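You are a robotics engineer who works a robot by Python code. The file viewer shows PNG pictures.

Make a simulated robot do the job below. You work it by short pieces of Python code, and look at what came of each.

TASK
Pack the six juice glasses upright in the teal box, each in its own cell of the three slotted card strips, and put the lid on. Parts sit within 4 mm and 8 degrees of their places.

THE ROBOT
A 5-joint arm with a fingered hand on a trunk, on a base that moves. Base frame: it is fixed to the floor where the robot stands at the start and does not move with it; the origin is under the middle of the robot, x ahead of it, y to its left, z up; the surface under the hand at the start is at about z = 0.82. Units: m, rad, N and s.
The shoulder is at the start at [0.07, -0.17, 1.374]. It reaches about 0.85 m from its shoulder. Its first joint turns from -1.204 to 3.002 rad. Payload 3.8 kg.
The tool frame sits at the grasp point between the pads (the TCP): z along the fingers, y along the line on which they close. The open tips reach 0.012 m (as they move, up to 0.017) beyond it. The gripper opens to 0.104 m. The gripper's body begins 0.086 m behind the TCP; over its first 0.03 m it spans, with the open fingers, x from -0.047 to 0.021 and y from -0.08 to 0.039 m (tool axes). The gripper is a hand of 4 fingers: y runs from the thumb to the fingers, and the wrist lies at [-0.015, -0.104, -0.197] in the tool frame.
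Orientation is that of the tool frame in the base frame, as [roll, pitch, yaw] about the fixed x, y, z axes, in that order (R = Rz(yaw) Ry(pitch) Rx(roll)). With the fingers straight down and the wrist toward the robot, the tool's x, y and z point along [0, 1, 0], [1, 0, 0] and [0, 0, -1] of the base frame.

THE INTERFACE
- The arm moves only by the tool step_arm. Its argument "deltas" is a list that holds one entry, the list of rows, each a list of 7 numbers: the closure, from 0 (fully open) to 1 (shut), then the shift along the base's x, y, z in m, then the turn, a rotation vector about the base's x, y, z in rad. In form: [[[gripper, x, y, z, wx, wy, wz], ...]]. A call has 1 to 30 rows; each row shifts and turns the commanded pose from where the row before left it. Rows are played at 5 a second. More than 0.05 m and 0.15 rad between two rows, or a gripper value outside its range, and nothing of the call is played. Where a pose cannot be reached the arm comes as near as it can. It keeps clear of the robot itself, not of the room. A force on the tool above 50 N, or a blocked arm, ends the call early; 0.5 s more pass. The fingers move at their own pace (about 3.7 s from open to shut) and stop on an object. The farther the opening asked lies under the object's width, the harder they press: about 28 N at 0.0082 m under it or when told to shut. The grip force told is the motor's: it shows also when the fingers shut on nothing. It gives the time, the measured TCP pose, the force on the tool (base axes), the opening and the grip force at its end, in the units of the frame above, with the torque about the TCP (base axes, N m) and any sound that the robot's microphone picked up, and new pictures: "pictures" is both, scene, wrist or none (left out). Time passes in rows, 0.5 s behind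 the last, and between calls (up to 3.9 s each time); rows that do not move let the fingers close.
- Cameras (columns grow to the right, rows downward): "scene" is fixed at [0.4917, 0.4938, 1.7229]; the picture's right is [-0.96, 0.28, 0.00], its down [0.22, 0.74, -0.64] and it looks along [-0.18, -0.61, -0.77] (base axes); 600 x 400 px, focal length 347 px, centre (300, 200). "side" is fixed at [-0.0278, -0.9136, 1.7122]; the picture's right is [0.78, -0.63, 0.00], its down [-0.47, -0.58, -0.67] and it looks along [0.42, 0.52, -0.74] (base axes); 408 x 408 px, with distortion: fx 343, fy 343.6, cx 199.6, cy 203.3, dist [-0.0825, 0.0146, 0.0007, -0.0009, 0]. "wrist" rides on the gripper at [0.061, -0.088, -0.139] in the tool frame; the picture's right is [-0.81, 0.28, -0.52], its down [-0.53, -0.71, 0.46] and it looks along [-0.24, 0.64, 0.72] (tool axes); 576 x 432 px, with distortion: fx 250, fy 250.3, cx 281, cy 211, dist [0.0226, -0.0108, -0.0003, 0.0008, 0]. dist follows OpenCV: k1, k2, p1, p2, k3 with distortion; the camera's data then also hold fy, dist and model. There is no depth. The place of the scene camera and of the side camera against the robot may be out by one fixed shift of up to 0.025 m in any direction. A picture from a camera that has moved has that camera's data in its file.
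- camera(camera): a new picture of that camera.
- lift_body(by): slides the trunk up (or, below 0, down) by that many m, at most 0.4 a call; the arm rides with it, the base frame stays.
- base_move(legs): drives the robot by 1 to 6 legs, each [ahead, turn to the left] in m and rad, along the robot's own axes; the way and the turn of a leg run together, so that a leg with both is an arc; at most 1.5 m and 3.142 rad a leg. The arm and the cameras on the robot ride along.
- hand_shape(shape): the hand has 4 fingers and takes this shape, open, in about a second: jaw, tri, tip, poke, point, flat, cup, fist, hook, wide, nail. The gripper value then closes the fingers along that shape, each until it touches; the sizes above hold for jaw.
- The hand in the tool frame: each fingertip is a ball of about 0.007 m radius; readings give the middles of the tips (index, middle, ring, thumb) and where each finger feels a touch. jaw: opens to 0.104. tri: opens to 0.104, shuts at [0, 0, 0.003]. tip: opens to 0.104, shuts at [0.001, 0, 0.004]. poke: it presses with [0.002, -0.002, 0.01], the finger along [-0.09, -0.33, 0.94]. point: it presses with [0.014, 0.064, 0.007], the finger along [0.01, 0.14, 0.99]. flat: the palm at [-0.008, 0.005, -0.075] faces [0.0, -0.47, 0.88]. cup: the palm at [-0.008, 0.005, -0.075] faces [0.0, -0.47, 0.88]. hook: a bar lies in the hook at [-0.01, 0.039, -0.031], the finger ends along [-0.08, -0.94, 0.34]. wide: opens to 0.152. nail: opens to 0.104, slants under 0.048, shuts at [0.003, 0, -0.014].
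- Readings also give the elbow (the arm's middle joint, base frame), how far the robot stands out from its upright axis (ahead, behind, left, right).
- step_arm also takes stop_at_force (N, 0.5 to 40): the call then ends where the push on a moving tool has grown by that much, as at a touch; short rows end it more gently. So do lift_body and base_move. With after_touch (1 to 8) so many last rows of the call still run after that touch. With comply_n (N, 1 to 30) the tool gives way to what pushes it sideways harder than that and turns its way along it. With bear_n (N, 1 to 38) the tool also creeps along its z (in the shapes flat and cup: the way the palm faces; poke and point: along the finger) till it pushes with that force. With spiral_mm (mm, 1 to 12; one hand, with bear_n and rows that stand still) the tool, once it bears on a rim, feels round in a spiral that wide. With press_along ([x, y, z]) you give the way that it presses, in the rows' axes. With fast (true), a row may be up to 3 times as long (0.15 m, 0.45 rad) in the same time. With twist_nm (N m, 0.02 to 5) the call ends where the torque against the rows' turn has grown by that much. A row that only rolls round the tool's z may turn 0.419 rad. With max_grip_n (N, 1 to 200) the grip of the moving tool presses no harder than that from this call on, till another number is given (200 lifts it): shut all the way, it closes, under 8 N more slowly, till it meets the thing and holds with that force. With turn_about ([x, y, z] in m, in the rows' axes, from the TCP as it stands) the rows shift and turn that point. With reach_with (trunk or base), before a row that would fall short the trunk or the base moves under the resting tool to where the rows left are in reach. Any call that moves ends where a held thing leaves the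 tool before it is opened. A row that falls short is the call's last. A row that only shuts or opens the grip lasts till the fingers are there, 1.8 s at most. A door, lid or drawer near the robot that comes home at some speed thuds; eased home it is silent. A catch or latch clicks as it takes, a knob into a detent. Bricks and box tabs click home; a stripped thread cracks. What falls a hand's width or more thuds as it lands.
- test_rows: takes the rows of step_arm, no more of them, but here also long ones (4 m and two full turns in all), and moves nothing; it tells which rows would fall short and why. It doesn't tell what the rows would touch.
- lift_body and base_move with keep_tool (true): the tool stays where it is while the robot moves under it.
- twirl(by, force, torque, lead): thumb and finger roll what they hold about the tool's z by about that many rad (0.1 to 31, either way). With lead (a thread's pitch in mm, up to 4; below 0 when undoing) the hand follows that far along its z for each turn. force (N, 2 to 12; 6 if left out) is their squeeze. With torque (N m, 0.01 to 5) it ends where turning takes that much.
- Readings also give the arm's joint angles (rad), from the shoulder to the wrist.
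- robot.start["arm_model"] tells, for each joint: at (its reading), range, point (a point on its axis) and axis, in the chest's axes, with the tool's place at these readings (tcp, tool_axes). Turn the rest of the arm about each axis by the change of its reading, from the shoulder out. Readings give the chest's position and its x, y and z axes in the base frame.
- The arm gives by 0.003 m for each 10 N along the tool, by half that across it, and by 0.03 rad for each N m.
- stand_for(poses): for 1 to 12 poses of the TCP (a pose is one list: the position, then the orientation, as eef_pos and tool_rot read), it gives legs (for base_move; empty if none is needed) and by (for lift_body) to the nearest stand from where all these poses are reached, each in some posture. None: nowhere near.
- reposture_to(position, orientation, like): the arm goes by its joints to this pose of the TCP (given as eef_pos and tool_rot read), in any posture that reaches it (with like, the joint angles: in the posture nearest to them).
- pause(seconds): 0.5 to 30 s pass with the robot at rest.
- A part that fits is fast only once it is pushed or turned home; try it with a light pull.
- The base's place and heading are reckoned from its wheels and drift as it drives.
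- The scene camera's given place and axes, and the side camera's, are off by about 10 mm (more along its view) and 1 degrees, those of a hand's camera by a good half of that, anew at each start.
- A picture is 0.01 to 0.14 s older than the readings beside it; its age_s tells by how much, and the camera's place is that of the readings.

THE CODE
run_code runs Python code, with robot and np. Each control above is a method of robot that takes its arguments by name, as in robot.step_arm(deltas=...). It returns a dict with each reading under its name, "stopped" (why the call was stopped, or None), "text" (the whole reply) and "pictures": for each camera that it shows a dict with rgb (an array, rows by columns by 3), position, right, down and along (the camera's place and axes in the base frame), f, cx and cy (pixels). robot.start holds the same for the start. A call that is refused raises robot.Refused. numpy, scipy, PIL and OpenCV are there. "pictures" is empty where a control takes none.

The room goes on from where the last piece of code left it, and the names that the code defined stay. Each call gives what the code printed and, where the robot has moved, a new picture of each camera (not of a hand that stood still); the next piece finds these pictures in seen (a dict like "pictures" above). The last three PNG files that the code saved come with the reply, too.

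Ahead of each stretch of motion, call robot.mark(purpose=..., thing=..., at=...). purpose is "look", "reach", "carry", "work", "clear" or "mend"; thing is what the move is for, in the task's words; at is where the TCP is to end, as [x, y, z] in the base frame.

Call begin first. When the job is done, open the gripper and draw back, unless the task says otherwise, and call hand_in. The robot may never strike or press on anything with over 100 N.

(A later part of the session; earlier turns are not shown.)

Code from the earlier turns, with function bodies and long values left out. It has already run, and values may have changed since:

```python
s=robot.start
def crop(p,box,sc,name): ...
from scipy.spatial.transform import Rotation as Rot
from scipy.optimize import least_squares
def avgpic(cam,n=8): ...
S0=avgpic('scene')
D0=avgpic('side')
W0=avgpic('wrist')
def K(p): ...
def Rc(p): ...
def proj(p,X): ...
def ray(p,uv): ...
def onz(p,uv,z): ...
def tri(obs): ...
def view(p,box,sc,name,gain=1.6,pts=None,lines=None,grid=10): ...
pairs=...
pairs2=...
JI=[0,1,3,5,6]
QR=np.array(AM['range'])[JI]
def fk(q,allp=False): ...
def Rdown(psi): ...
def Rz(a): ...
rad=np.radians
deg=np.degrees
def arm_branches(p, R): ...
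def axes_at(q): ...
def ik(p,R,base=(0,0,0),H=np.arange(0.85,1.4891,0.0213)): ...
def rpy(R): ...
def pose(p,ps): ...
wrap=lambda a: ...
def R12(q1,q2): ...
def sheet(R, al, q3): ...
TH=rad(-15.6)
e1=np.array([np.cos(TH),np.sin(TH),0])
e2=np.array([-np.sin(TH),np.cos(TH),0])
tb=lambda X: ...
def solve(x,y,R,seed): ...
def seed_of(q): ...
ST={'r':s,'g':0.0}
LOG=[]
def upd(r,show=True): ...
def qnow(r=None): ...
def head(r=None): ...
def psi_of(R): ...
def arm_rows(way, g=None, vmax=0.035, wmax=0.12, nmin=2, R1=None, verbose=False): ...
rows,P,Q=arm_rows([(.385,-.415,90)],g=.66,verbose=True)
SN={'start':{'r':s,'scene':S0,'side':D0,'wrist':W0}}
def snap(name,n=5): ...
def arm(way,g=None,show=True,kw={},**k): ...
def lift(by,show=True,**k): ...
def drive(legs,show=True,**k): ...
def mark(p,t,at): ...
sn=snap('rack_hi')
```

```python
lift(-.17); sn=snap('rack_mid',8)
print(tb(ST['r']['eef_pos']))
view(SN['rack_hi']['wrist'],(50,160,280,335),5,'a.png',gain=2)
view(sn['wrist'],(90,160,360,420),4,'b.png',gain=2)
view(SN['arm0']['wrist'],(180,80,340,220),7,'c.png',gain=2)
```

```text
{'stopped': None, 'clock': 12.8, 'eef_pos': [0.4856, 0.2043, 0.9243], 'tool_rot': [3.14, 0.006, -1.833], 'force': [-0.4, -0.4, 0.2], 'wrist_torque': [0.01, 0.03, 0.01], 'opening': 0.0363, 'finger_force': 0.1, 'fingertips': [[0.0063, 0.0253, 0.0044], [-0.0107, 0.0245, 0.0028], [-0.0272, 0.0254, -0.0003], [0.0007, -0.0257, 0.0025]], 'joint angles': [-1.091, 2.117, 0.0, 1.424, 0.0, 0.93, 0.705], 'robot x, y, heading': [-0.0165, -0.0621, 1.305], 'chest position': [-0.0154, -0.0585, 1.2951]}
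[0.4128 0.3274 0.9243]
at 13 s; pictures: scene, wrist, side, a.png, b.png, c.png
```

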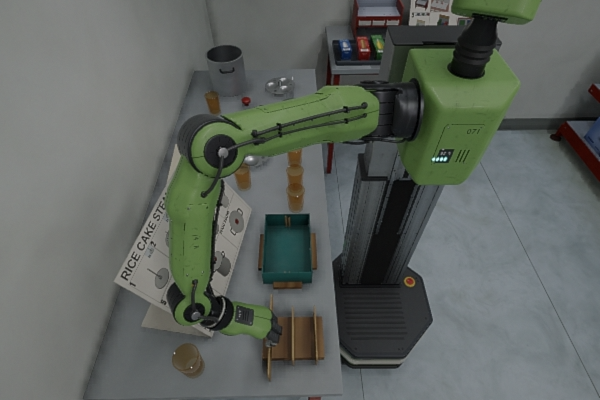

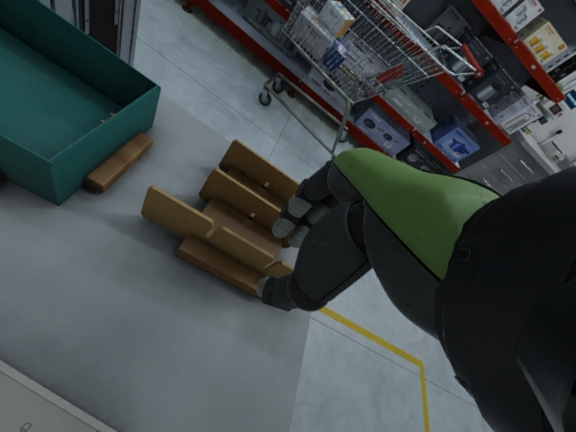

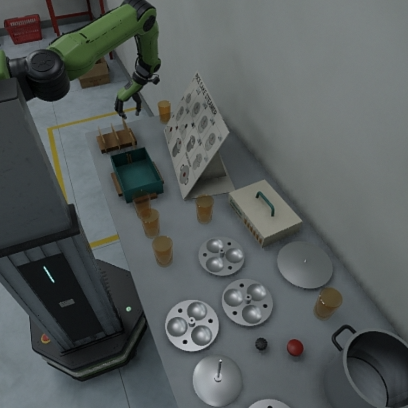

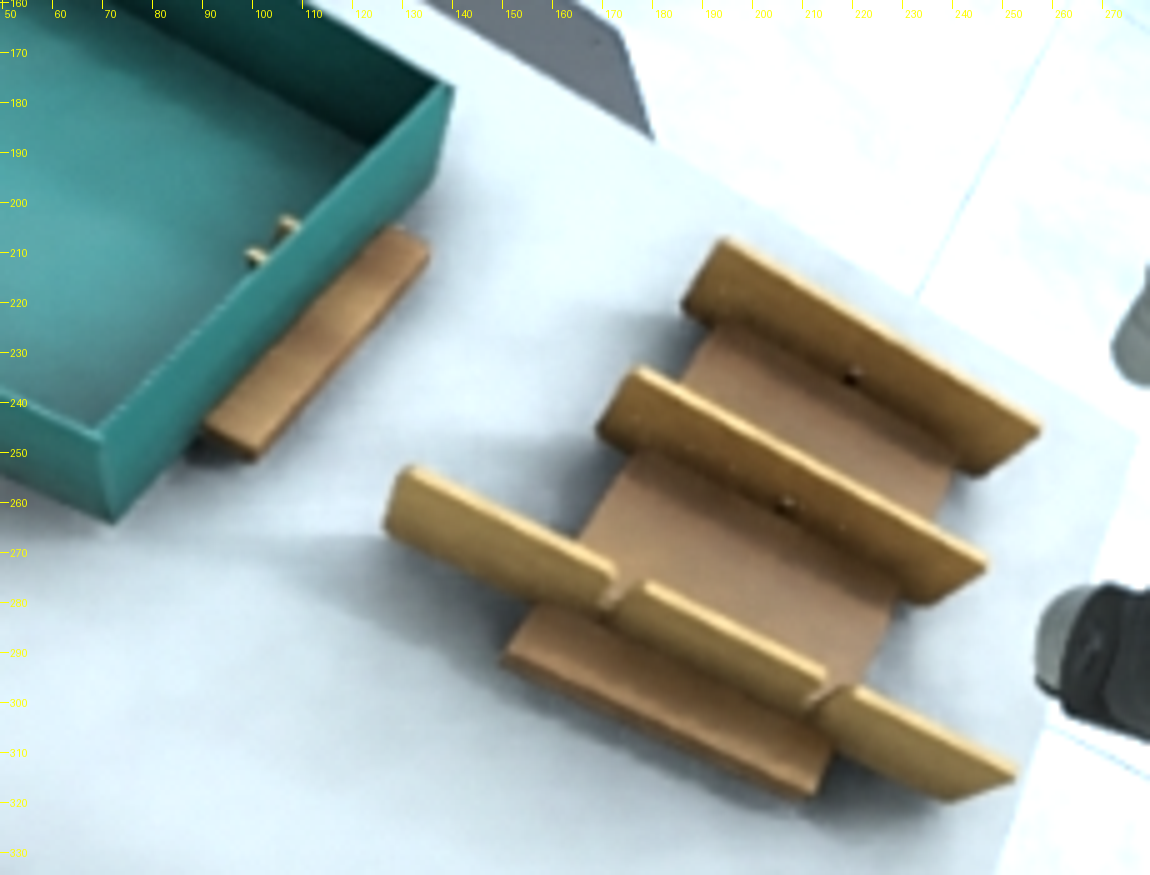

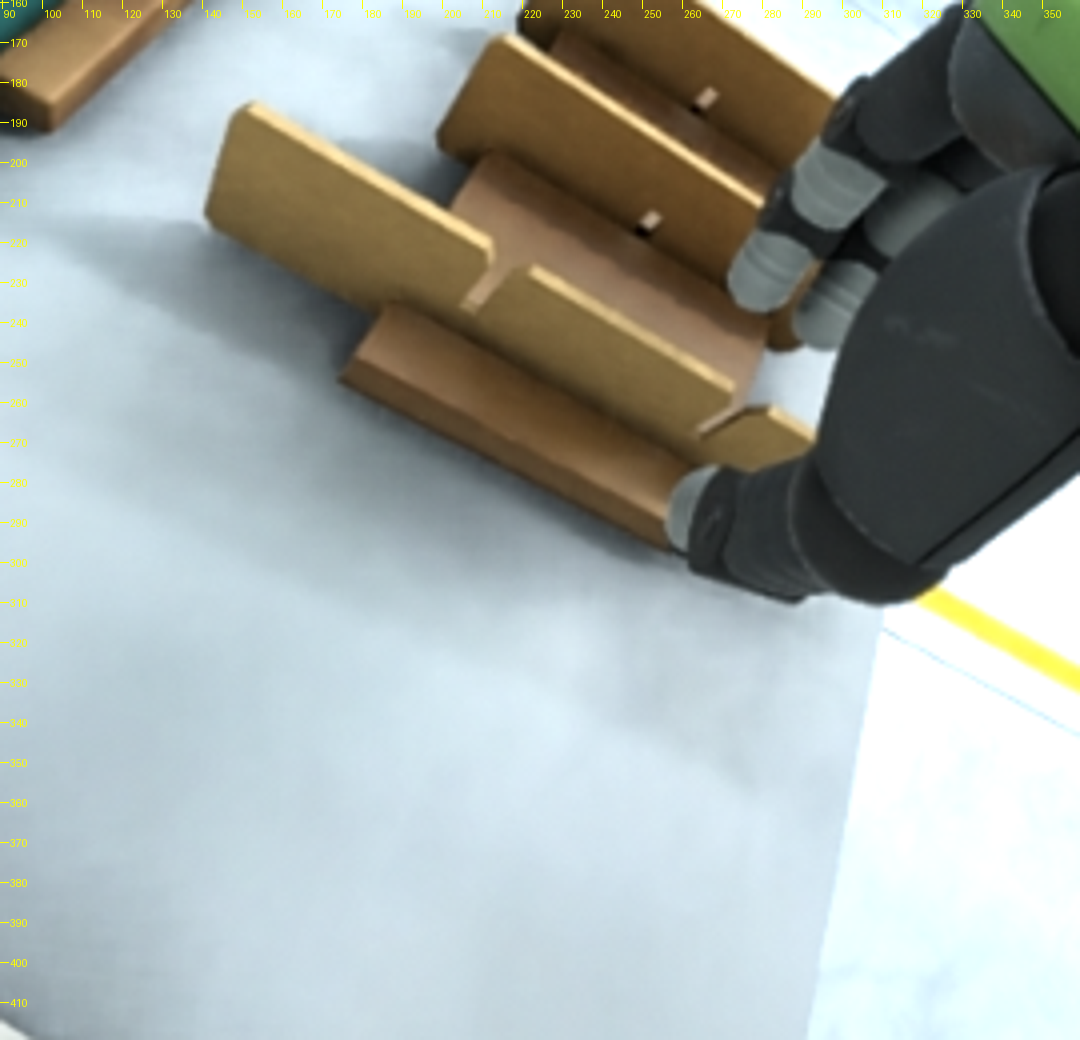

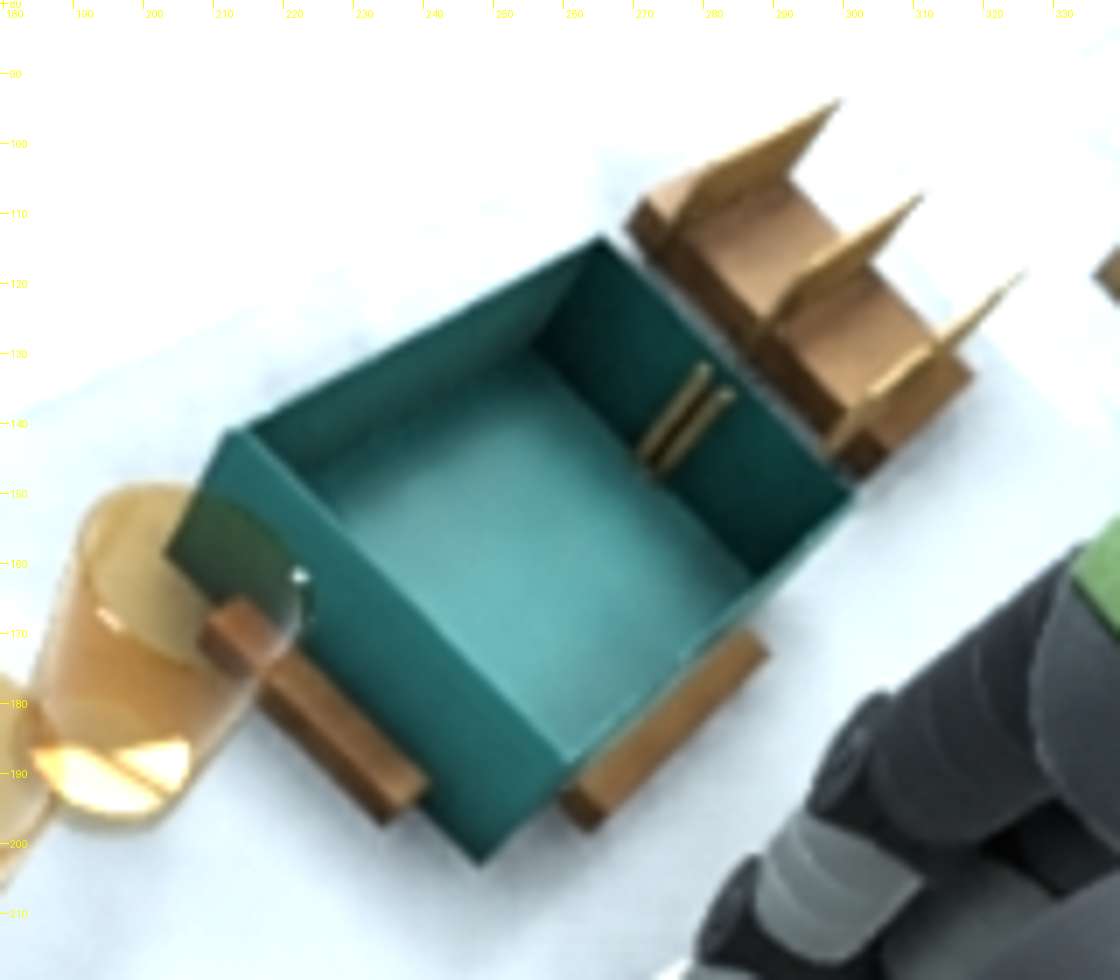

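```python
view(SN['rack_mid']['wrist'],(30,70,260,260),5,'a.png',gain=1.7)
view(SN['arm0']['wrist'],(60,190,370,432),4,'b.png',gain=1.4)
view(SN['up0']['wrist'],(110,170,400,432),4,'c.png',gain=1.4)
```

```text
at 13 s; pictures: a.png, b.png, c.png
```

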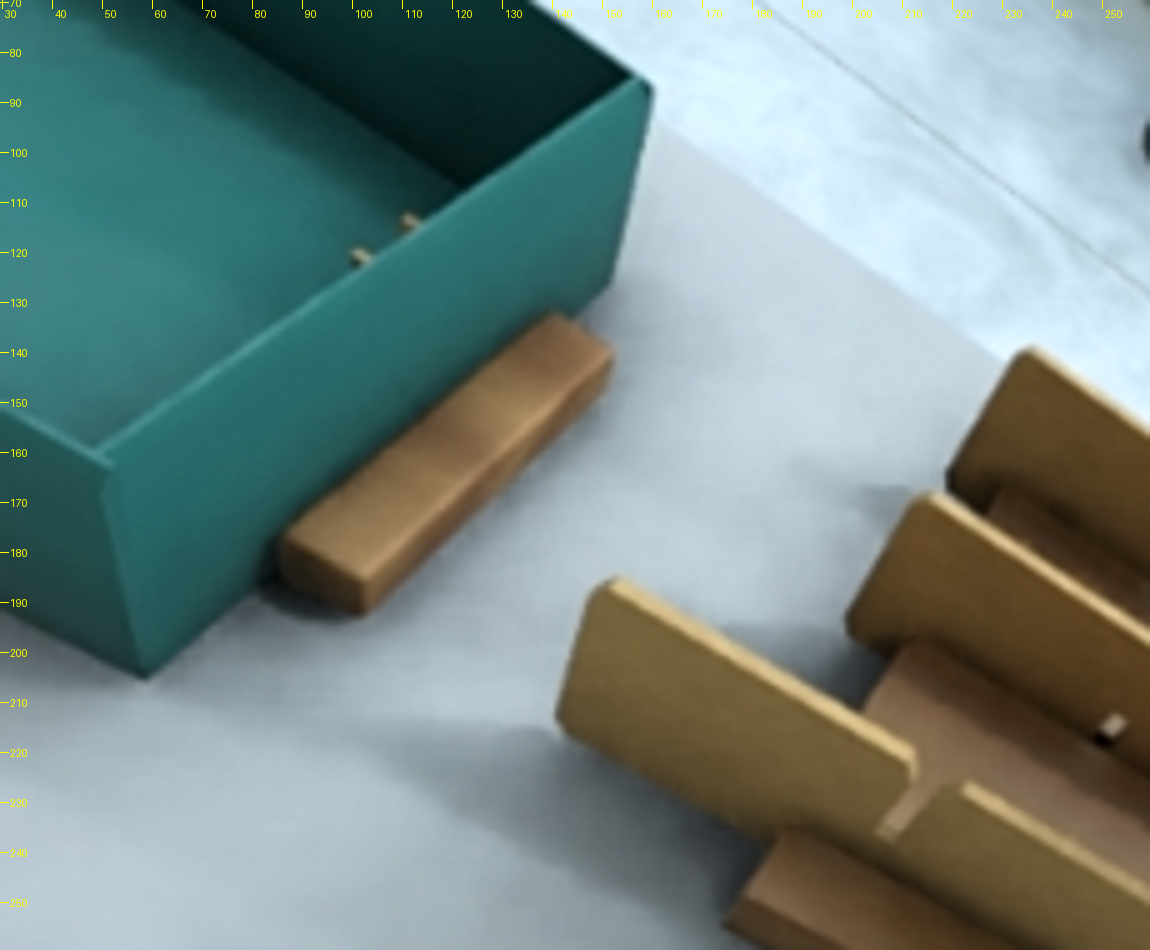

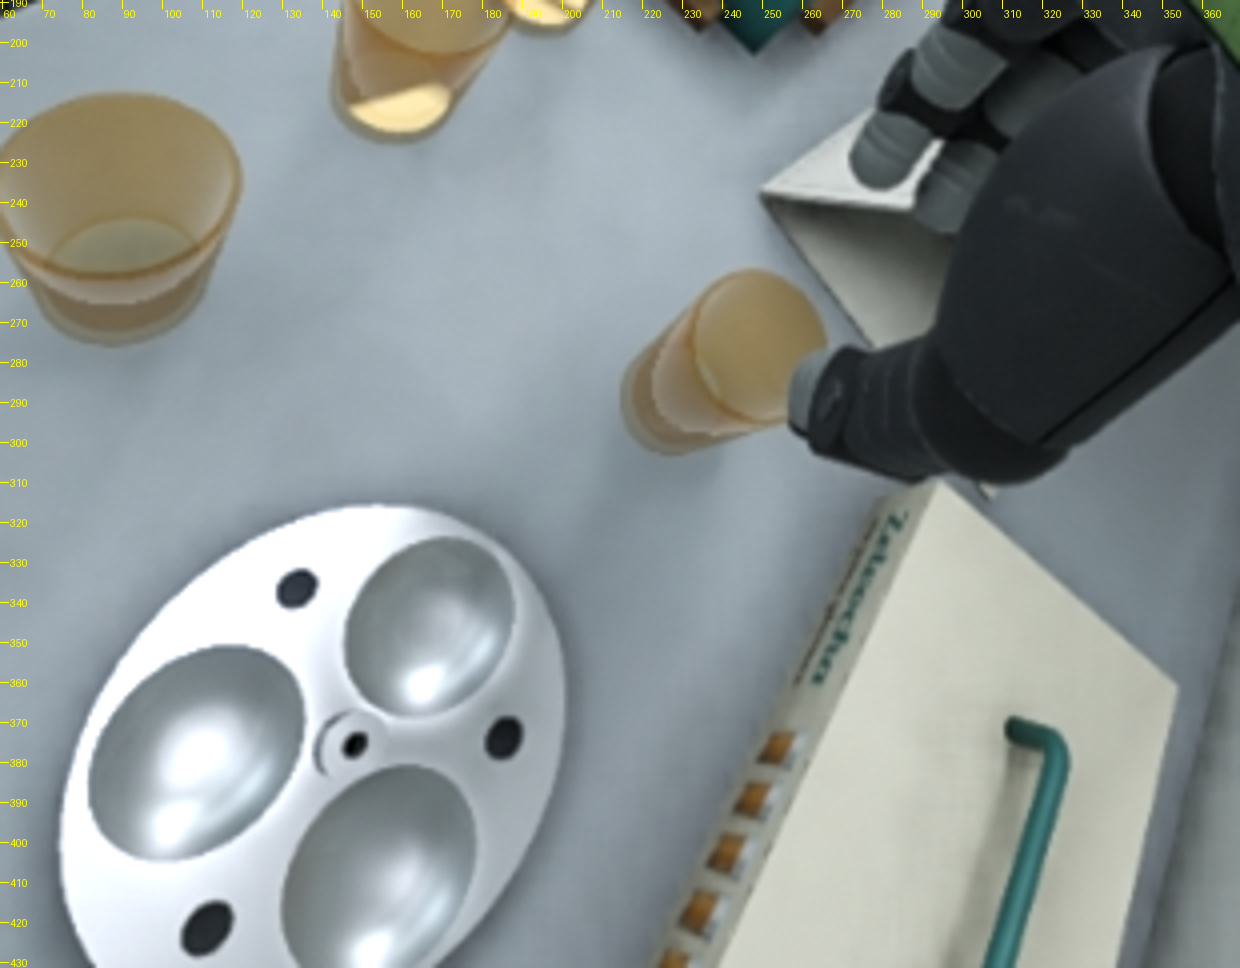

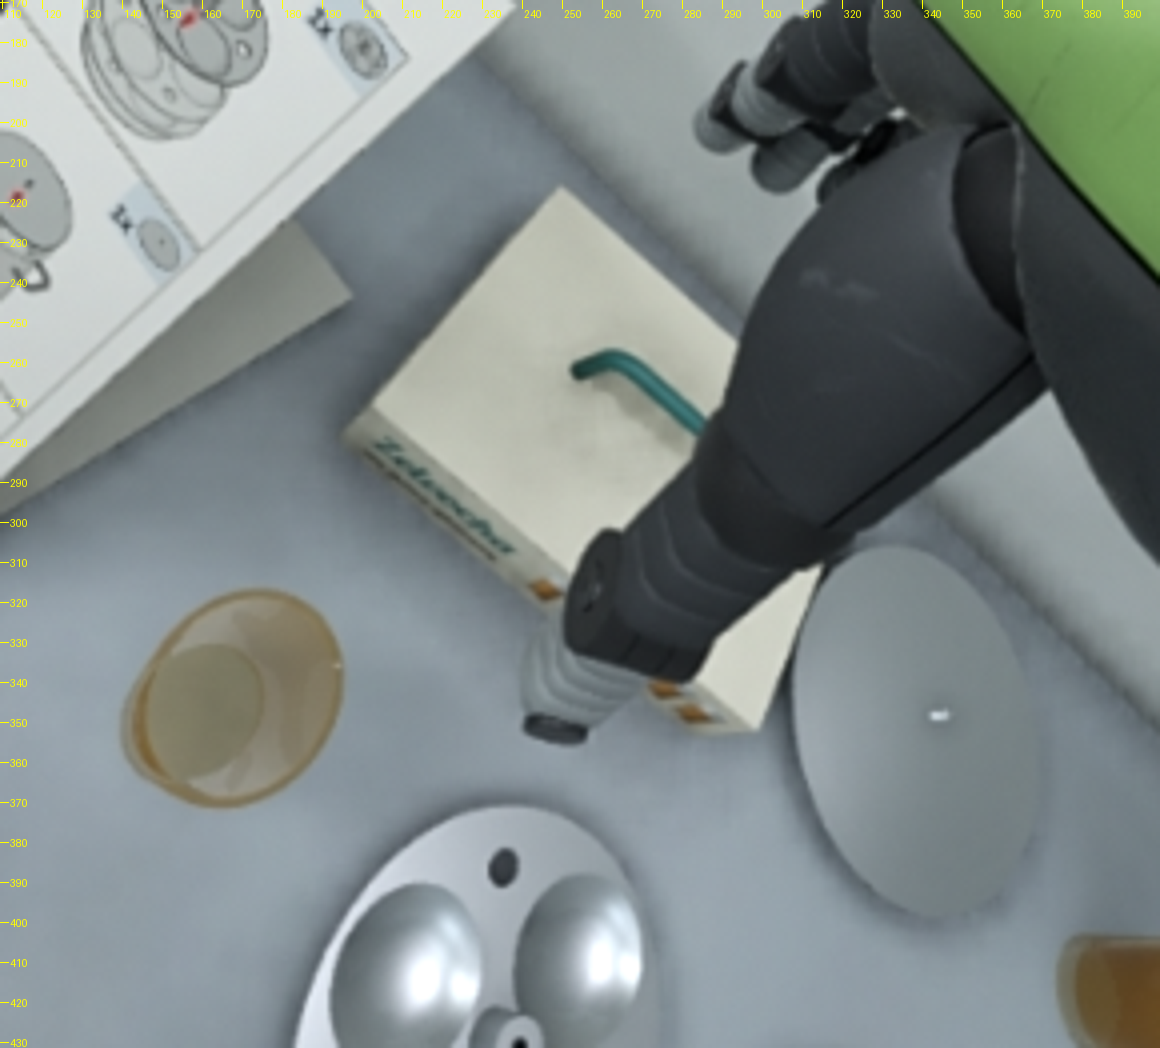

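```python
def tool_of(r): return np.array(r['eef_pos']),Rot.from_euler('xyz',r['tool_rot']).as_matrix()
for k,v in SN.items():
    p,R=tool_of(v['r']); w=v['wrist']; print(k,R.T@(w['position']-p),Rot.from_matrix(R.T@Rc(w).T).as_rotvec(), v['scene']['position'],v['scene']['right'],v['side']['position'])
for nm,k,box in(('a.png','start',(225,175,335,365)),('b.png','rack_hi',(245,195,325,320))):
    p,R=tool_of(SN[k]['r']); X=np.array(SN[k]['r']['fingertips'])@R.T+p; print(proj(SN[k]['wrist'],X))
    view(SN[k]['wrist'],box,6 if k=='start' else 9,nm,gain=1.5,pts=X)
view(SN['rack_mid']['side'],(90,70,170,160),12,'c.png',gain=1.7,pts=np.array(ST['r']['fingertips'])@tool_of(ST['r'])[1].T+tool_of(ST['r'])[0])
```

```text
start [ 0.0627 -0.0883 -0.1401] [-0.5843  0.8408  2.4882] [0.4917 0.4938 1.7229] [-0.959   0.2834  0.    ] [-0.0278 -0.9136  1.7122]
up0 [ 0.061  -0.0893 -0.1389] [-0.5849  0.8394  2.4852] [0.4917 0.4938 1.7229] [-0.959   0.2834  0.    ] [-0.0278 -0.9136  1.7122]
arm0 [ 0.0632 -0.0887 -0.1396] [-0.5827  0.8444  2.4837] [0.4917 0.4938 1.7229] [-0.959   0.2834  0.    ] [-0.0278 -0.9136  1.7122]
rack_hi [ 0.0619 -0.088  -0.1404] [-0.58    0.8404  2.488 ] [0.4916 0.4943 1.7229] [-0.959   0.2834  0.    ] [-0.0278 -0.9132  1.7122]
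rack_mid [ 0.0612 -0.0883 -0.1386] [-0.5824  0.842   2.4855] [0.4916 0.4943 1.7229] [-0.959   0.2834  0.    ] [-0.0278 -0.9132  1.7122]
[[295.3952 199.7651]
 [309.9545 210.3145]
 [328.0239 218.0745]
 [255.352  352.1121]]
[[283.2526 230.0193]
 [301.7918 241.2677]
 [320.9891 249.5195]
 [270.2235 294.9124]]
at 13 s; pictures: a.png, b.png, c.png
```

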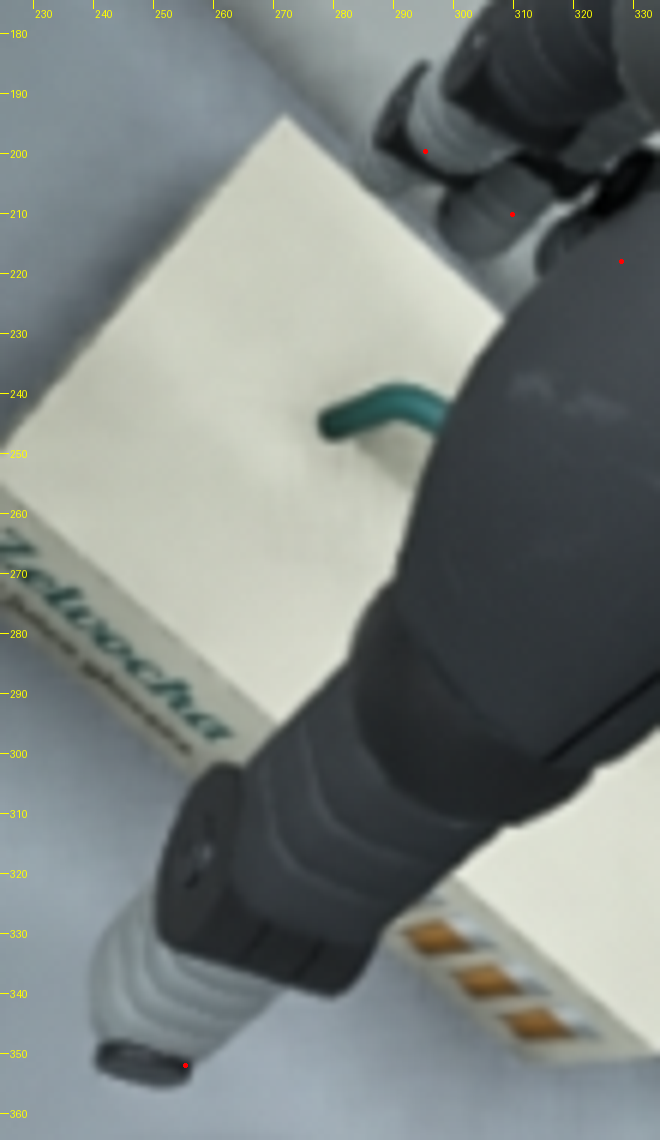

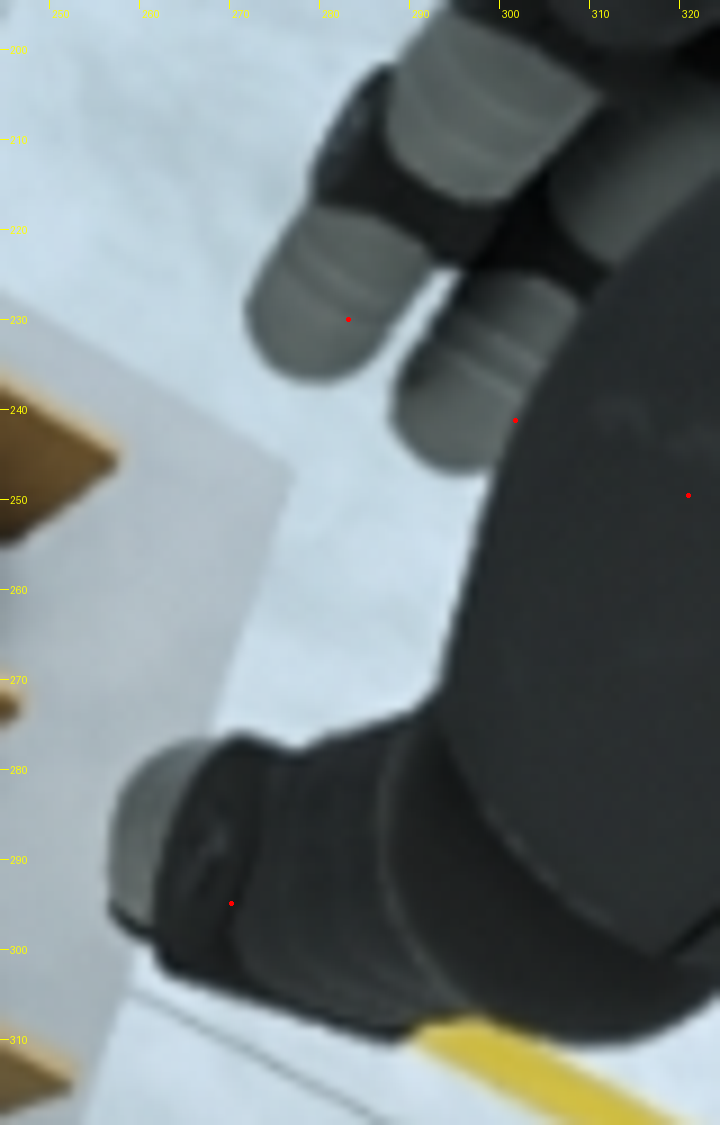

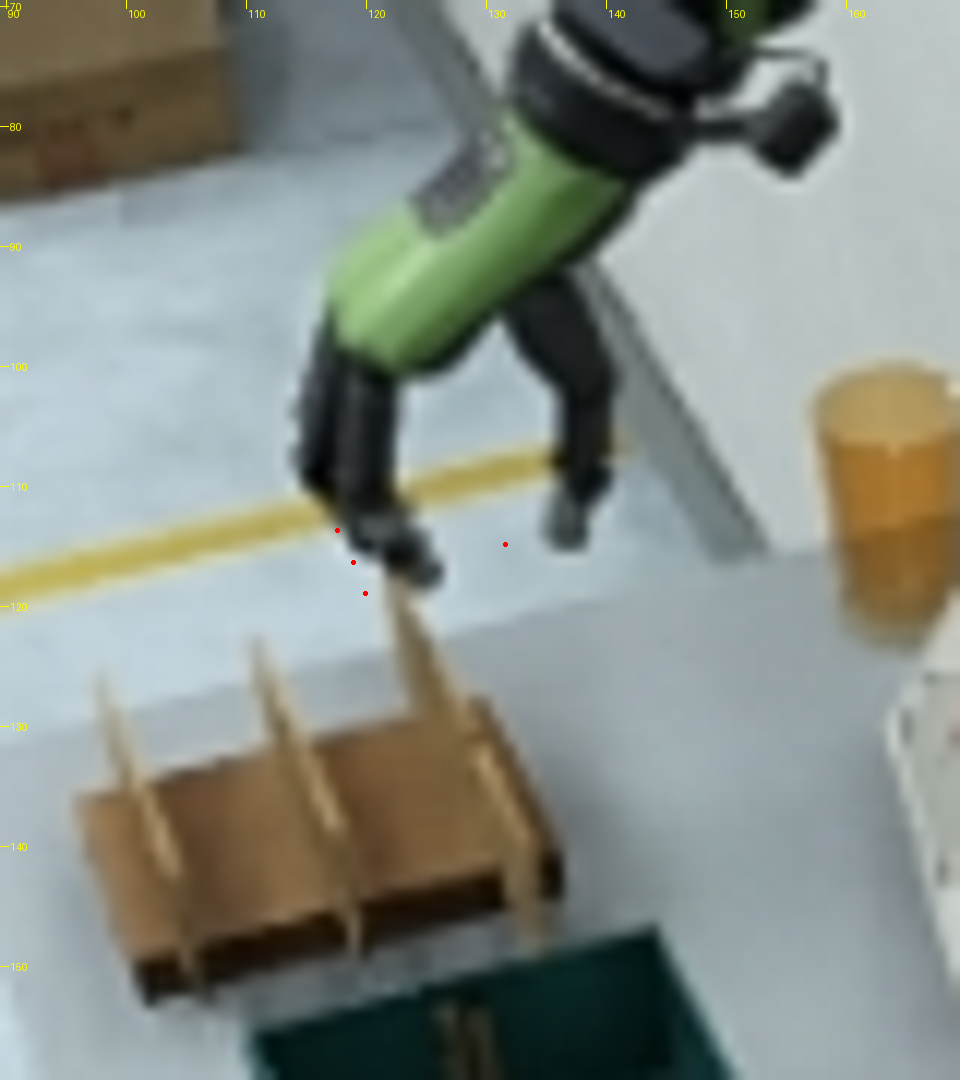

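```python
for k,v in SN.items(): print(k,v['wrist']['position'],v['wrist']['along'],v['wrist']['right'])
def ortho(M): u,_,v=np.linalg.svd(M); return u@v
tc_nom=np.mean([tool_of(v['r'])[1].T@(v['wrist']['position']-tool_of(v['r'])[0]) for v in SN.values()],0)
Rc_nom=ortho(np.mean([tool_of(v['r'])[1].T@Rc(v['wrist']).T for v in SN.values()],0)); print(tc_nom,Rc_nom)
tc_nom=np.array([.0613,-.0883,-.1393])
def toolw(w): R=ortho(Rc(w).T)@Rc_nom.T; return w['position']-R@tc_nom,R
OB=[]
def add(v,d):
    for k,uv in d.items(): OB.append((v,k,uv))
for k,(a,b) in {**pairs,**pairs2}.items(): add('scene',{k:a}); add('side',{k:b})
add('scene',dict(bno_b=(262.8,283.5),bni_b=(311.3,282.8),h1=(262.4,157.2),h2=(239.2,158.8),h3=(250.6,143.4),sign_top=(189.5,145),tcorner=(341.5,393.5),lft=(271,293.6),mft=(292.2,305.5),ift=(314.3,304.8)))
add('side',dict(bfo_b=(162.6,192),bfi_b=(126,202.8),h1=(204.4,254.1),h2=(228.6,243),h3=(229.5,267.1),hc=(221.3,250),lid_near_in=(228.5,192.5),lid_near_out=(263.8,178.7),hfoot=(256.2,196.6),tcorner=(85,132.5)))
add('start',dict(lid_near_in=(222.3,253),lid_near_out=(271.8,193.5),lid_far_in=(335.3,350),hfoot=(279.8,245),h2=(262.5,391),sign_back=(213.5,223.8),sign_top=(286,104)))
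add('up0',dict(h2=(235.3,386.3),lid_near_in=(202.3,270.8),lid_near_out=(249.8,215.8),lid_far_in=(299.5,352.3),hfoot=(254,262),hc=(239.5,430.8),sign_back=(198,243.8)))
add('arm0',dict(box_near_in=(265.5,112.8),box_near_out=(302.1,149.8),box_far_in=(212.2,140.8),box_far_out=(260.5,188.4),bfo_b=(248.2,203.2),bfi_b=(203.1,158.5),rack_near_out=(318.8,132.8),rack_far_in=(271.6,107.5),long_near_top=(325.9,118.4),mid_near_top=(311.2,107.1),in_near_top=(299.6,93.6),lid_near_in=(294,309.5),lid_near_out=(354,361),h1=(133.8,336.5),h2=(185.5,374),h3=(111.3,421.5),hc=(148.3,375.8),sign_bot=(249.5,237.5),hfoot=(313,371.8)))
add('rack_hi',dict(box_near_out=(70.1,246.9),box_near_in=(140.5,177.1),bno_b=(72.1,264.7),rack_far_out=(151.1,289.1),rack_near_out=(213.1,316.7),cl_o=(100.3,248.9),cl_i=(135.7,208.1),s1r=(179.1,276.5),s2l=(214.3,293.9),s2r=(220.5,297.7),s1l=(172.1,273.3),lft=(131.7,253.5),long_near_top=(252.7,314.1),mft=(177.5,233.5),mid_near_top=(247.1,272.3),ift=(194.5,207.7),in_near_top=(257.7,245.1),mslot=(207.1,259.9),islot=(220.5,234.1),tcorner=(277.5,246.5)))
add('rack_mid',dict(box_near_out=(51.9,162.5),box_near_in=(160.1,87.1),bno_b=(58.7,205.7),bni_b=(152.1,125.9),cl_o=(101.7,185.1),cl_i=(152.5,138.9),lft=(152.5,186.1),s1l=(211.7,220.3),s1r=(222.7,227.1),mft=(215.5,168.5),ift=(235.7,139.3),mslot=(252.1,214.5),s2l=(272.8,255.8),s2r=(282.3,262.3),islot=(266.3,183.8),rack_far_out=(178.3,248.3)))
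FT=[('rack_hi','wrist',0,(279.5,229.2),1.2),('rack_hi','wrist',1,(295.7,239.3),1.2),('start','wrist',0,(290,201.3),1.5),('start','wrist',1,(303.9,210.8),1.5),('rack_hi','wrist',3,(267.5,289),3),('start','wrist',3,(250.5,343),3),
('rack_mid','side',3,(136.7,113.4),.7),('rack_mid','side',0,(124.8,116.8),.7),('start','side',3,(204.6,176.8),.7),('start','scene',3,(237.4,137.8),.7),('start','scene',0,(198.6,146.8),.7)]
def mkcam(p,pos,R): q=dict(p); q['position']=pos; q['right'],q['down'],q['along']=R.T; return q
def run_ba():
    views=sorted({o[0] for o in OB}-{'scene','side'}|{f[0] for f in FT}); names=sorted({o[1] for o in OB if sum(x[1]==o[1] for x in OB)>1})
    raw={'scene':S0,'side':D0,**{v:SN[v]['wrist'] for v in views}}
    X0=np.array([tri([(raw[v],uv) for v,k,uv in OB if k==n])[0] for n in names]); nv=len(views)
    def unpack(x):
        tc=tc_nom+x[:3]; Rw=Rc_nom@Rot.from_rotvec(x[3:6]).as_matrix(); C={};TL={}
        for i,c in enumerate(('scene','side')): C[c]=mkcam(raw[c],raw[c]['position']+x[6+6*i:9+6*i]+x[18:21],Rot.from_rotvec(x[9+6*i:12+6*i]).as_matrix()@ortho(Rc(raw[c]).T))
        for i,v in enumerate(views):
            p,R=toolw(raw[v]); d=x[21+6*i:27+6*i]; p=p+d[:3]; R=Rot.from_rotvec(d[3:]).as_matrix()@R; TL[v]=(p,R); C[v]=mkcam(raw[v],p+R@tc,R@Rw)
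        return tc,Rw,C,TL,x[21+6*nv:].reshape(-1,3)
    by={v:[(names.index(k),uv) for vv,k,uv in OB if vv==v and k in names] for v in raw}
    def f(x):
        tc,Rw,C,TL,X=unpack(x); r=[x[:3]/.005,x[3:6]/.01,x[6:9]/.012,x[9:12]/.017,x[12:15]/.012,x[15:18]/.017,x[18:21]/.015]
        for i,v in enumerate(views):
            sg=.0006 if v in('start','up0','arm0') else .001
            r.append(x[21+6*i:27+6*i]/np.array([sg,sg,.0005,.001,.001,.0015]))
        for v,l in by.items():
            if l: r.append(((proj(C[v],X[[i for i,_ in l]])-np.array([uv for _,uv in l]))/.5).ravel())
        for v,c,i,uv,sg in FT:
            p,R=TL[v]; r.append((proj(C[v if c=='wrist' else c],p+R@SN[v]['r']['fingertips'][i])[0]-uv)/sg)
        return np.concatenate(r)
    res=least_squares(f,np.r_[np.zeros(21+6*nv),X0.ravel()],loss='soft_l1',f_scale=1.5,x_scale=.003)
    sdv=np.sqrt(np.diag(np.linalg.inv(res.jac.T@res.jac))); x=res.x
    print('rms',np.sqrt(np.mean(res.fun**2)),'\nwrist',x[:6],sdv[:6],'\nfixed',x[6:21],'\n',dict(zip(views,x[21:21+6*nv].reshape(-1,6).round(4))),'\nft',res.fun[-2*len(FT):].round(1))
    tc,Rw,C,TL,X=unpack(x); return tc,Rw,C,dict(zip(names,X))
TC,RW,CAM,PT=run_ba()
for k,v in PT.items(): print(k,tb(v))
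print('tcp',tb(toolw(sn['wrist'])[0]),deg(psi_of(toolw(sn['wrist'])[1])))
```

```text
start [ 0.3954 -0.3026  1.1685] [ 0.6442 -0.2438 -0.7249] [ 0.2739 -0.8114  0.5163]
up0 [ 0.3937 -0.3039  1.2566] [ 0.6443 -0.2436 -0.725 ] [ 0.2764 -0.8097  0.5176]
arm0 [ 0.3222 -0.5034  1.2328] [ 0.2485  0.6458 -0.7219] [0.8084 0.2723 0.5218]
rack_hi [0.5547 0.1221 1.2335] [-0.5599  0.4058 -0.7224] [-0.0555  0.8515  0.5213]
rack_mid [0.555  0.1214 1.0624] [-0.5598  0.4066 -0.7221] [-0.0569  0.8505  0.5229]
[ 0.062  -0.0885 -0.1395] [[-0.8099 -0.5336 -0.2438]
 [ 0.2759 -0.7131  0.6445]
 [-0.5177  0.4547  0.7247]]
rms 0.7610050486577866 
wrist [ 0.0051 -0.012  -0.0183 -0.0031  0.0055  0.0002] [0.0011 0.001  0.0011 0.0025 0.0033 0.0029] 
fixed [-0.0039  0.0102  0.0029 -0.0071  0.0061  0.0049 -0.0043 -0.0124  0.0012  0.0002  0.0008  0.0071 -0.015  -0.0021  0.0066] 
 {'arm0': array([ 0.0005,  0.0001,  0.0004,  0.0004, -0.0005,  0.0045]), 'rack_hi': array([ 0.0002, -0.0008,  0.0003, -0.0005,  0.0001, -0.0049]), 'rack_mid': array([-0.0001, -0.0001, -0.    , -0.0001, -0.0001, -0.0008]), 'start': array([-0.0008, -0.    , -0.0014, -0.0004,  0.0003,  0.0003]), 'up0': array([ 0.0001,  0.0003,  0.0001,  0.0002, -0.0001,  0.0003])} 
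ft [-0.4  0.  -0.   0.   0.   0.4 -0.4  0.4 -0.2 -0.9  0.9 -2.8 -0.6 -0.5  0.   0.2  1.8 -1.2 -0.9  0.   0.8 -0.9]
bfi_b [ 0.2802 -0.049   0.8151]
bfo_b [ 0.4191 -0.0449  0.8108]
bni_b [0.2797 0.1516 0.8166]
bno_b [0.4199 0.1543 0.8149]
box_far_in [ 0.282  -0.0517  0.879 ]
box_far_out [ 0.4189 -0.0502  0.8791]
box_near_in [0.2817 0.1523 0.8781]
box_near_out [0.4174 0.1544 0.8784]
cl_i [0.3091 0.1688 0.8315]
cl_o [0.3905 0.1711 0.8324]
gA_top [ 0.3261 -0.1268  0.9048]
gB_top [ 0.3271 -0.2154  0.9068]
gC_top [ 0.3285 -0.3313  0.9065]
gD_top [ 0.5074 -0.2227  0.9068]
gE_top [ 0.6775 -0.6628  0.9014]
gF_top [0.5731 0.3746 0.9026]
h1 [ 0.4486 -0.3634  0.8261]
h2 [ 0.5357 -0.3555  0.8254]
h3 [ 0.499  -0.4357  0.8293]
hc [ 0.4953 -0.3848  0.849 ]
hfoot [ 0.6912 -0.2474  0.8714]
ift [0.278  0.2452 0.8777]
in_near_top [0.2758 0.3744 0.8737]
islot [0.2807 0.3075 0.8492]
lft [0.3903 0.214  0.8772]
lid_far_in [ 0.6275 -0.4065  0.8699]
lid_far_out [ 0.7778 -0.3942  0.8678]
lid_near_in [ 0.6137 -0.1905  0.8693]
lid_near_out [ 0.7601 -0.1808  0.8715]
long_near_top [0.3865 0.4112 0.8682]
mft [0.334  0.2468 0.8781]
mid_near_top [0.3313 0.3756 0.8718]
mslot [0.3342 0.3092 0.8467]
rack_far_in [0.2573 0.2588 0.837 ]
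rack_far_out [0.409  0.2605 0.8346]
rack_near_in [0.2551 0.3595 0.8357]
rack_near_out [0.4065 0.3617 0.8367]
s1l [0.3907 0.2714 0.8806]
s1r [0.3899 0.2828 0.8792]
s2l [0.3894 0.3384 0.8814]
s2r [0.3909 0.3493 0.8829]
sign_back [ 0.6592 -0.1496  0.8329]
sign_bot [ 0.473  -0.1159  0.8214]
sign_top [ 0.6222 -0.1428  1.0881]
tcorner [0.2167 0.4345 0.8153]
tcp [0.4127 0.3273 0.9236] 165.01654588241712
at 13 s; pictures: none, as the robot has not moved
```

```python
from scipy.ndimage import map_coordinates, gaussian_filter
def edge_pts(p,a,b,rng=2.5,step=2.,trim=2.,thr=2.5,pol=0):
    # a,b: 3D ends; returns measured edge pixels near the projected segment
    ua,ub=proj(p,[a,b]); L=np.linalg.norm(ub-ua)
    if L<2*trim+1 or L>3000: return np.zeros((0,2))
    n=int(min(40,max(2,(L-2*trim)/step))); t=np.linspace(trim/L,1-trim/L,n)[:,None]
    X=np.array(a)+(np.array(b)-a)*t; U=proj(p,X); Tn=proj(p,X+(np.array(b)-a)*1e-3)-U
    return edge_at(p,U,Tn,rng,thr,pol)[0]
def edge_at(p,U,Tn,rng=2.5,thr=2.5,pol=0):
    Tn=Tn/np.linalg.norm(Tn,axis=1)[:,None]; N=np.c_[-Tn[:,1],Tn[:,0]]
    if 'sm' not in p: p['sm']=gaussian_filter(p['f32'],(.5,.5,0))
    h,w=p['sm'].shape[:2]; o=np.arange(-rng-1,rng+1.01,.25); out=[]; idx=[]
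    for j,(u,nn,tt) in enumerate(zip(U,N,Tn)):
        if not(4<u[0]<w-5 and 4<u[1]<h-5): continue
        pr=np.mean([[map_coordinates(p['sm'][...,c],[u[1]+o*nn[1]+k*tt[1],u[0]+o*nn[0]+k*tt[0]],order=1) for c in range(3)] for k in(-1,0,1)],0)
        G=(pr[:,4:]-pr[:,:-4]); g=np.linalg.norm(G,axis=0)/3**.5
        if pol: g=g*(np.sign(G.sum(0))==pol)
        oo=o[2:-2]; i=np.argmax(g*np.exp(-(oo/(1.6*rng))**2))
        if g[i]<thr or i<2 or i>len(g)-3: continue
        c=np.polyfit(oo[i-2:i+3],g[i-2:i+3],2)
        if c[0]>=0 or abs(-c[1]/2/c[0]-oo[i])>.6: continue
        out.append(u+nn*(-c[1]/2/c[0])); idx.append(j)
    return np.array(out).reshape(-1,2),idx
def edge_res(p,a,b,U):
    if len(U)==0: return np.zeros(0)
    n=np.cross(np.array(a)-p['position'],np.array(b)-p['position']); n/=np.linalg.norm(n); return ray(p,U)@n*p['f']
def frame(u,v,yaw,z=0):
    R=Rz(TH+yaw); o=u*e1+v*e2+np.array([0,0,z]); return lambda x,y,zz:o+R@np.array([x,y,zz])
M=dict(z0=.82,bu=.350,bv=.0515,by=.005,bw=.0678,bl=.101,bh=.059,ru=.332,rv=.310,ry=.012,rw=.075,rl=.05,rh=.016,
 Lu=.389,Lv=.311,Ly=.01,Ll=.095,Mu=.333,Mv=.310,My=.01,Iu=.278,Iv=.309,Iy=.01,Sl=.063,st=.0015,sh=.057,sb=.004,du=.695,dv=-.293,dy=.07,dw=.074,dl=.107,dh=.047,tu=.217,tv=.434,ty=0.)
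def segs(m):
    S={}
    for nm,F,w,l,h in(('b',frame(m['bu'],m['bv'],m['by'],m['z0']),m['bw'],m['bl'],m['bh']),('r',frame(m['ru'],m['rv'],m['ry'],m['z0']),m['rw'],m['rl'],m['rh']),('d',frame(m['du'],m['dv'],m['dy'],m['z0']),m['dw'],m['dl'],m['dh'])):
        for lv,z in(('T',h),('B',0)):
            S[nm+lv+'o']=(F(w,-l,z),F(w,l,z)); S[nm+lv+'i']=(F(-w,-l,z),F(-w,l,z)); S[nm+lv+'n']=(F(-w,l,z),F(w,l,z)); S[nm+lv+'f']=(F(-w,-l,z),F(w,-l,z))
        for a,x in(('o',w),('i',-w)):
            for b,y in(('n',l),('f',-l)): S[nm+'V'+b+a]=(F(x,y,0),F(x,y,h*(.85 if nm=='b' else 1)))
    for nm,l in(('L',m['Ll']),('M',m['Sl']),('I',m['Sl'])):
        F=frame(m[nm+'u'],m[nm+'v'],m[nm+'y'],m['z0']); t=m['st']; c=.006
        S[nm+'Ti']=(F(-t,-l+c,m['sh']),F(-t,l-c,m['sh'])); S[nm+'To']=(F(t,-l+c,m['sh']),F(t,l-c,m['sh']))
        S[nm+'Bo']=(F(t,-l+c,m['sb']),F(t,-.056,m['sb'])); S[nm+'Vf']=(F(t,-l,m['sb']+c),F(t,-l,m['sh']-c)); S[nm+'Vn']=(F(t,l,m['sb']+c),F(t,l,m['sh']-c))
    F=frame(m['tu'],m['tv'],m['ty'],m['z0']); S['t1']=(F(0,0,0),F(0,-.2,0)); S['t2']=(F(0,0,0),F(.3,0,0)); S['t3']=(F(0,-.2,0),F(0,-.8,0))
    return S
VIS={'rack_hi':'bTo bTi bTn bBo bBn bVni rBo rTo rTf rTn LTi LTo LBo LVf LVn MTo MVf MVn ITo IVf IVn t1 t2 t3',
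'rack_mid':'bTo bTi bTn bBo bBn bVni rBo rTo rTf rTn LTi LTo LBo LVf MTo MTi MVf ITo IVf t1 t2',
'arm0':'bTi bTn bTf bBo bBf bVfi rTn rTo t1 t3 dTn dTo dTi dBi',
'start':'dTn dTo dTi dTf dBi','up0':'dTn dTo dTi dTf dBi',
'scene':'bTf bTo bTi bBn rTf rTo rTi rTn t1 t2 t3 dTf dTo','side':'bTn bTi bTo bBf bVfo bVfi rTn rTi rTo rTf dTn dTo dTf dBf dVfo'}
S=segs(M)
view(CAM['rack_mid'],(0,30,330,330),3.6,'a.png',lines=[S[k] for k in VIS['rack_mid'].split()],grid=20)
view(CAM['rack_hi'],(0,80,290,340),4,'b.png',lines=[S[k] for k in VIS['rack_hi'].split()],grid=20)
view(CAM['arm0'],(120,80,380,432),3.4,'c.png',lines=[S[k] for k in VIS['arm0'].split()],grid=20)
```

```text
at 13 s; pictures: a.png, b.png, c.png
```

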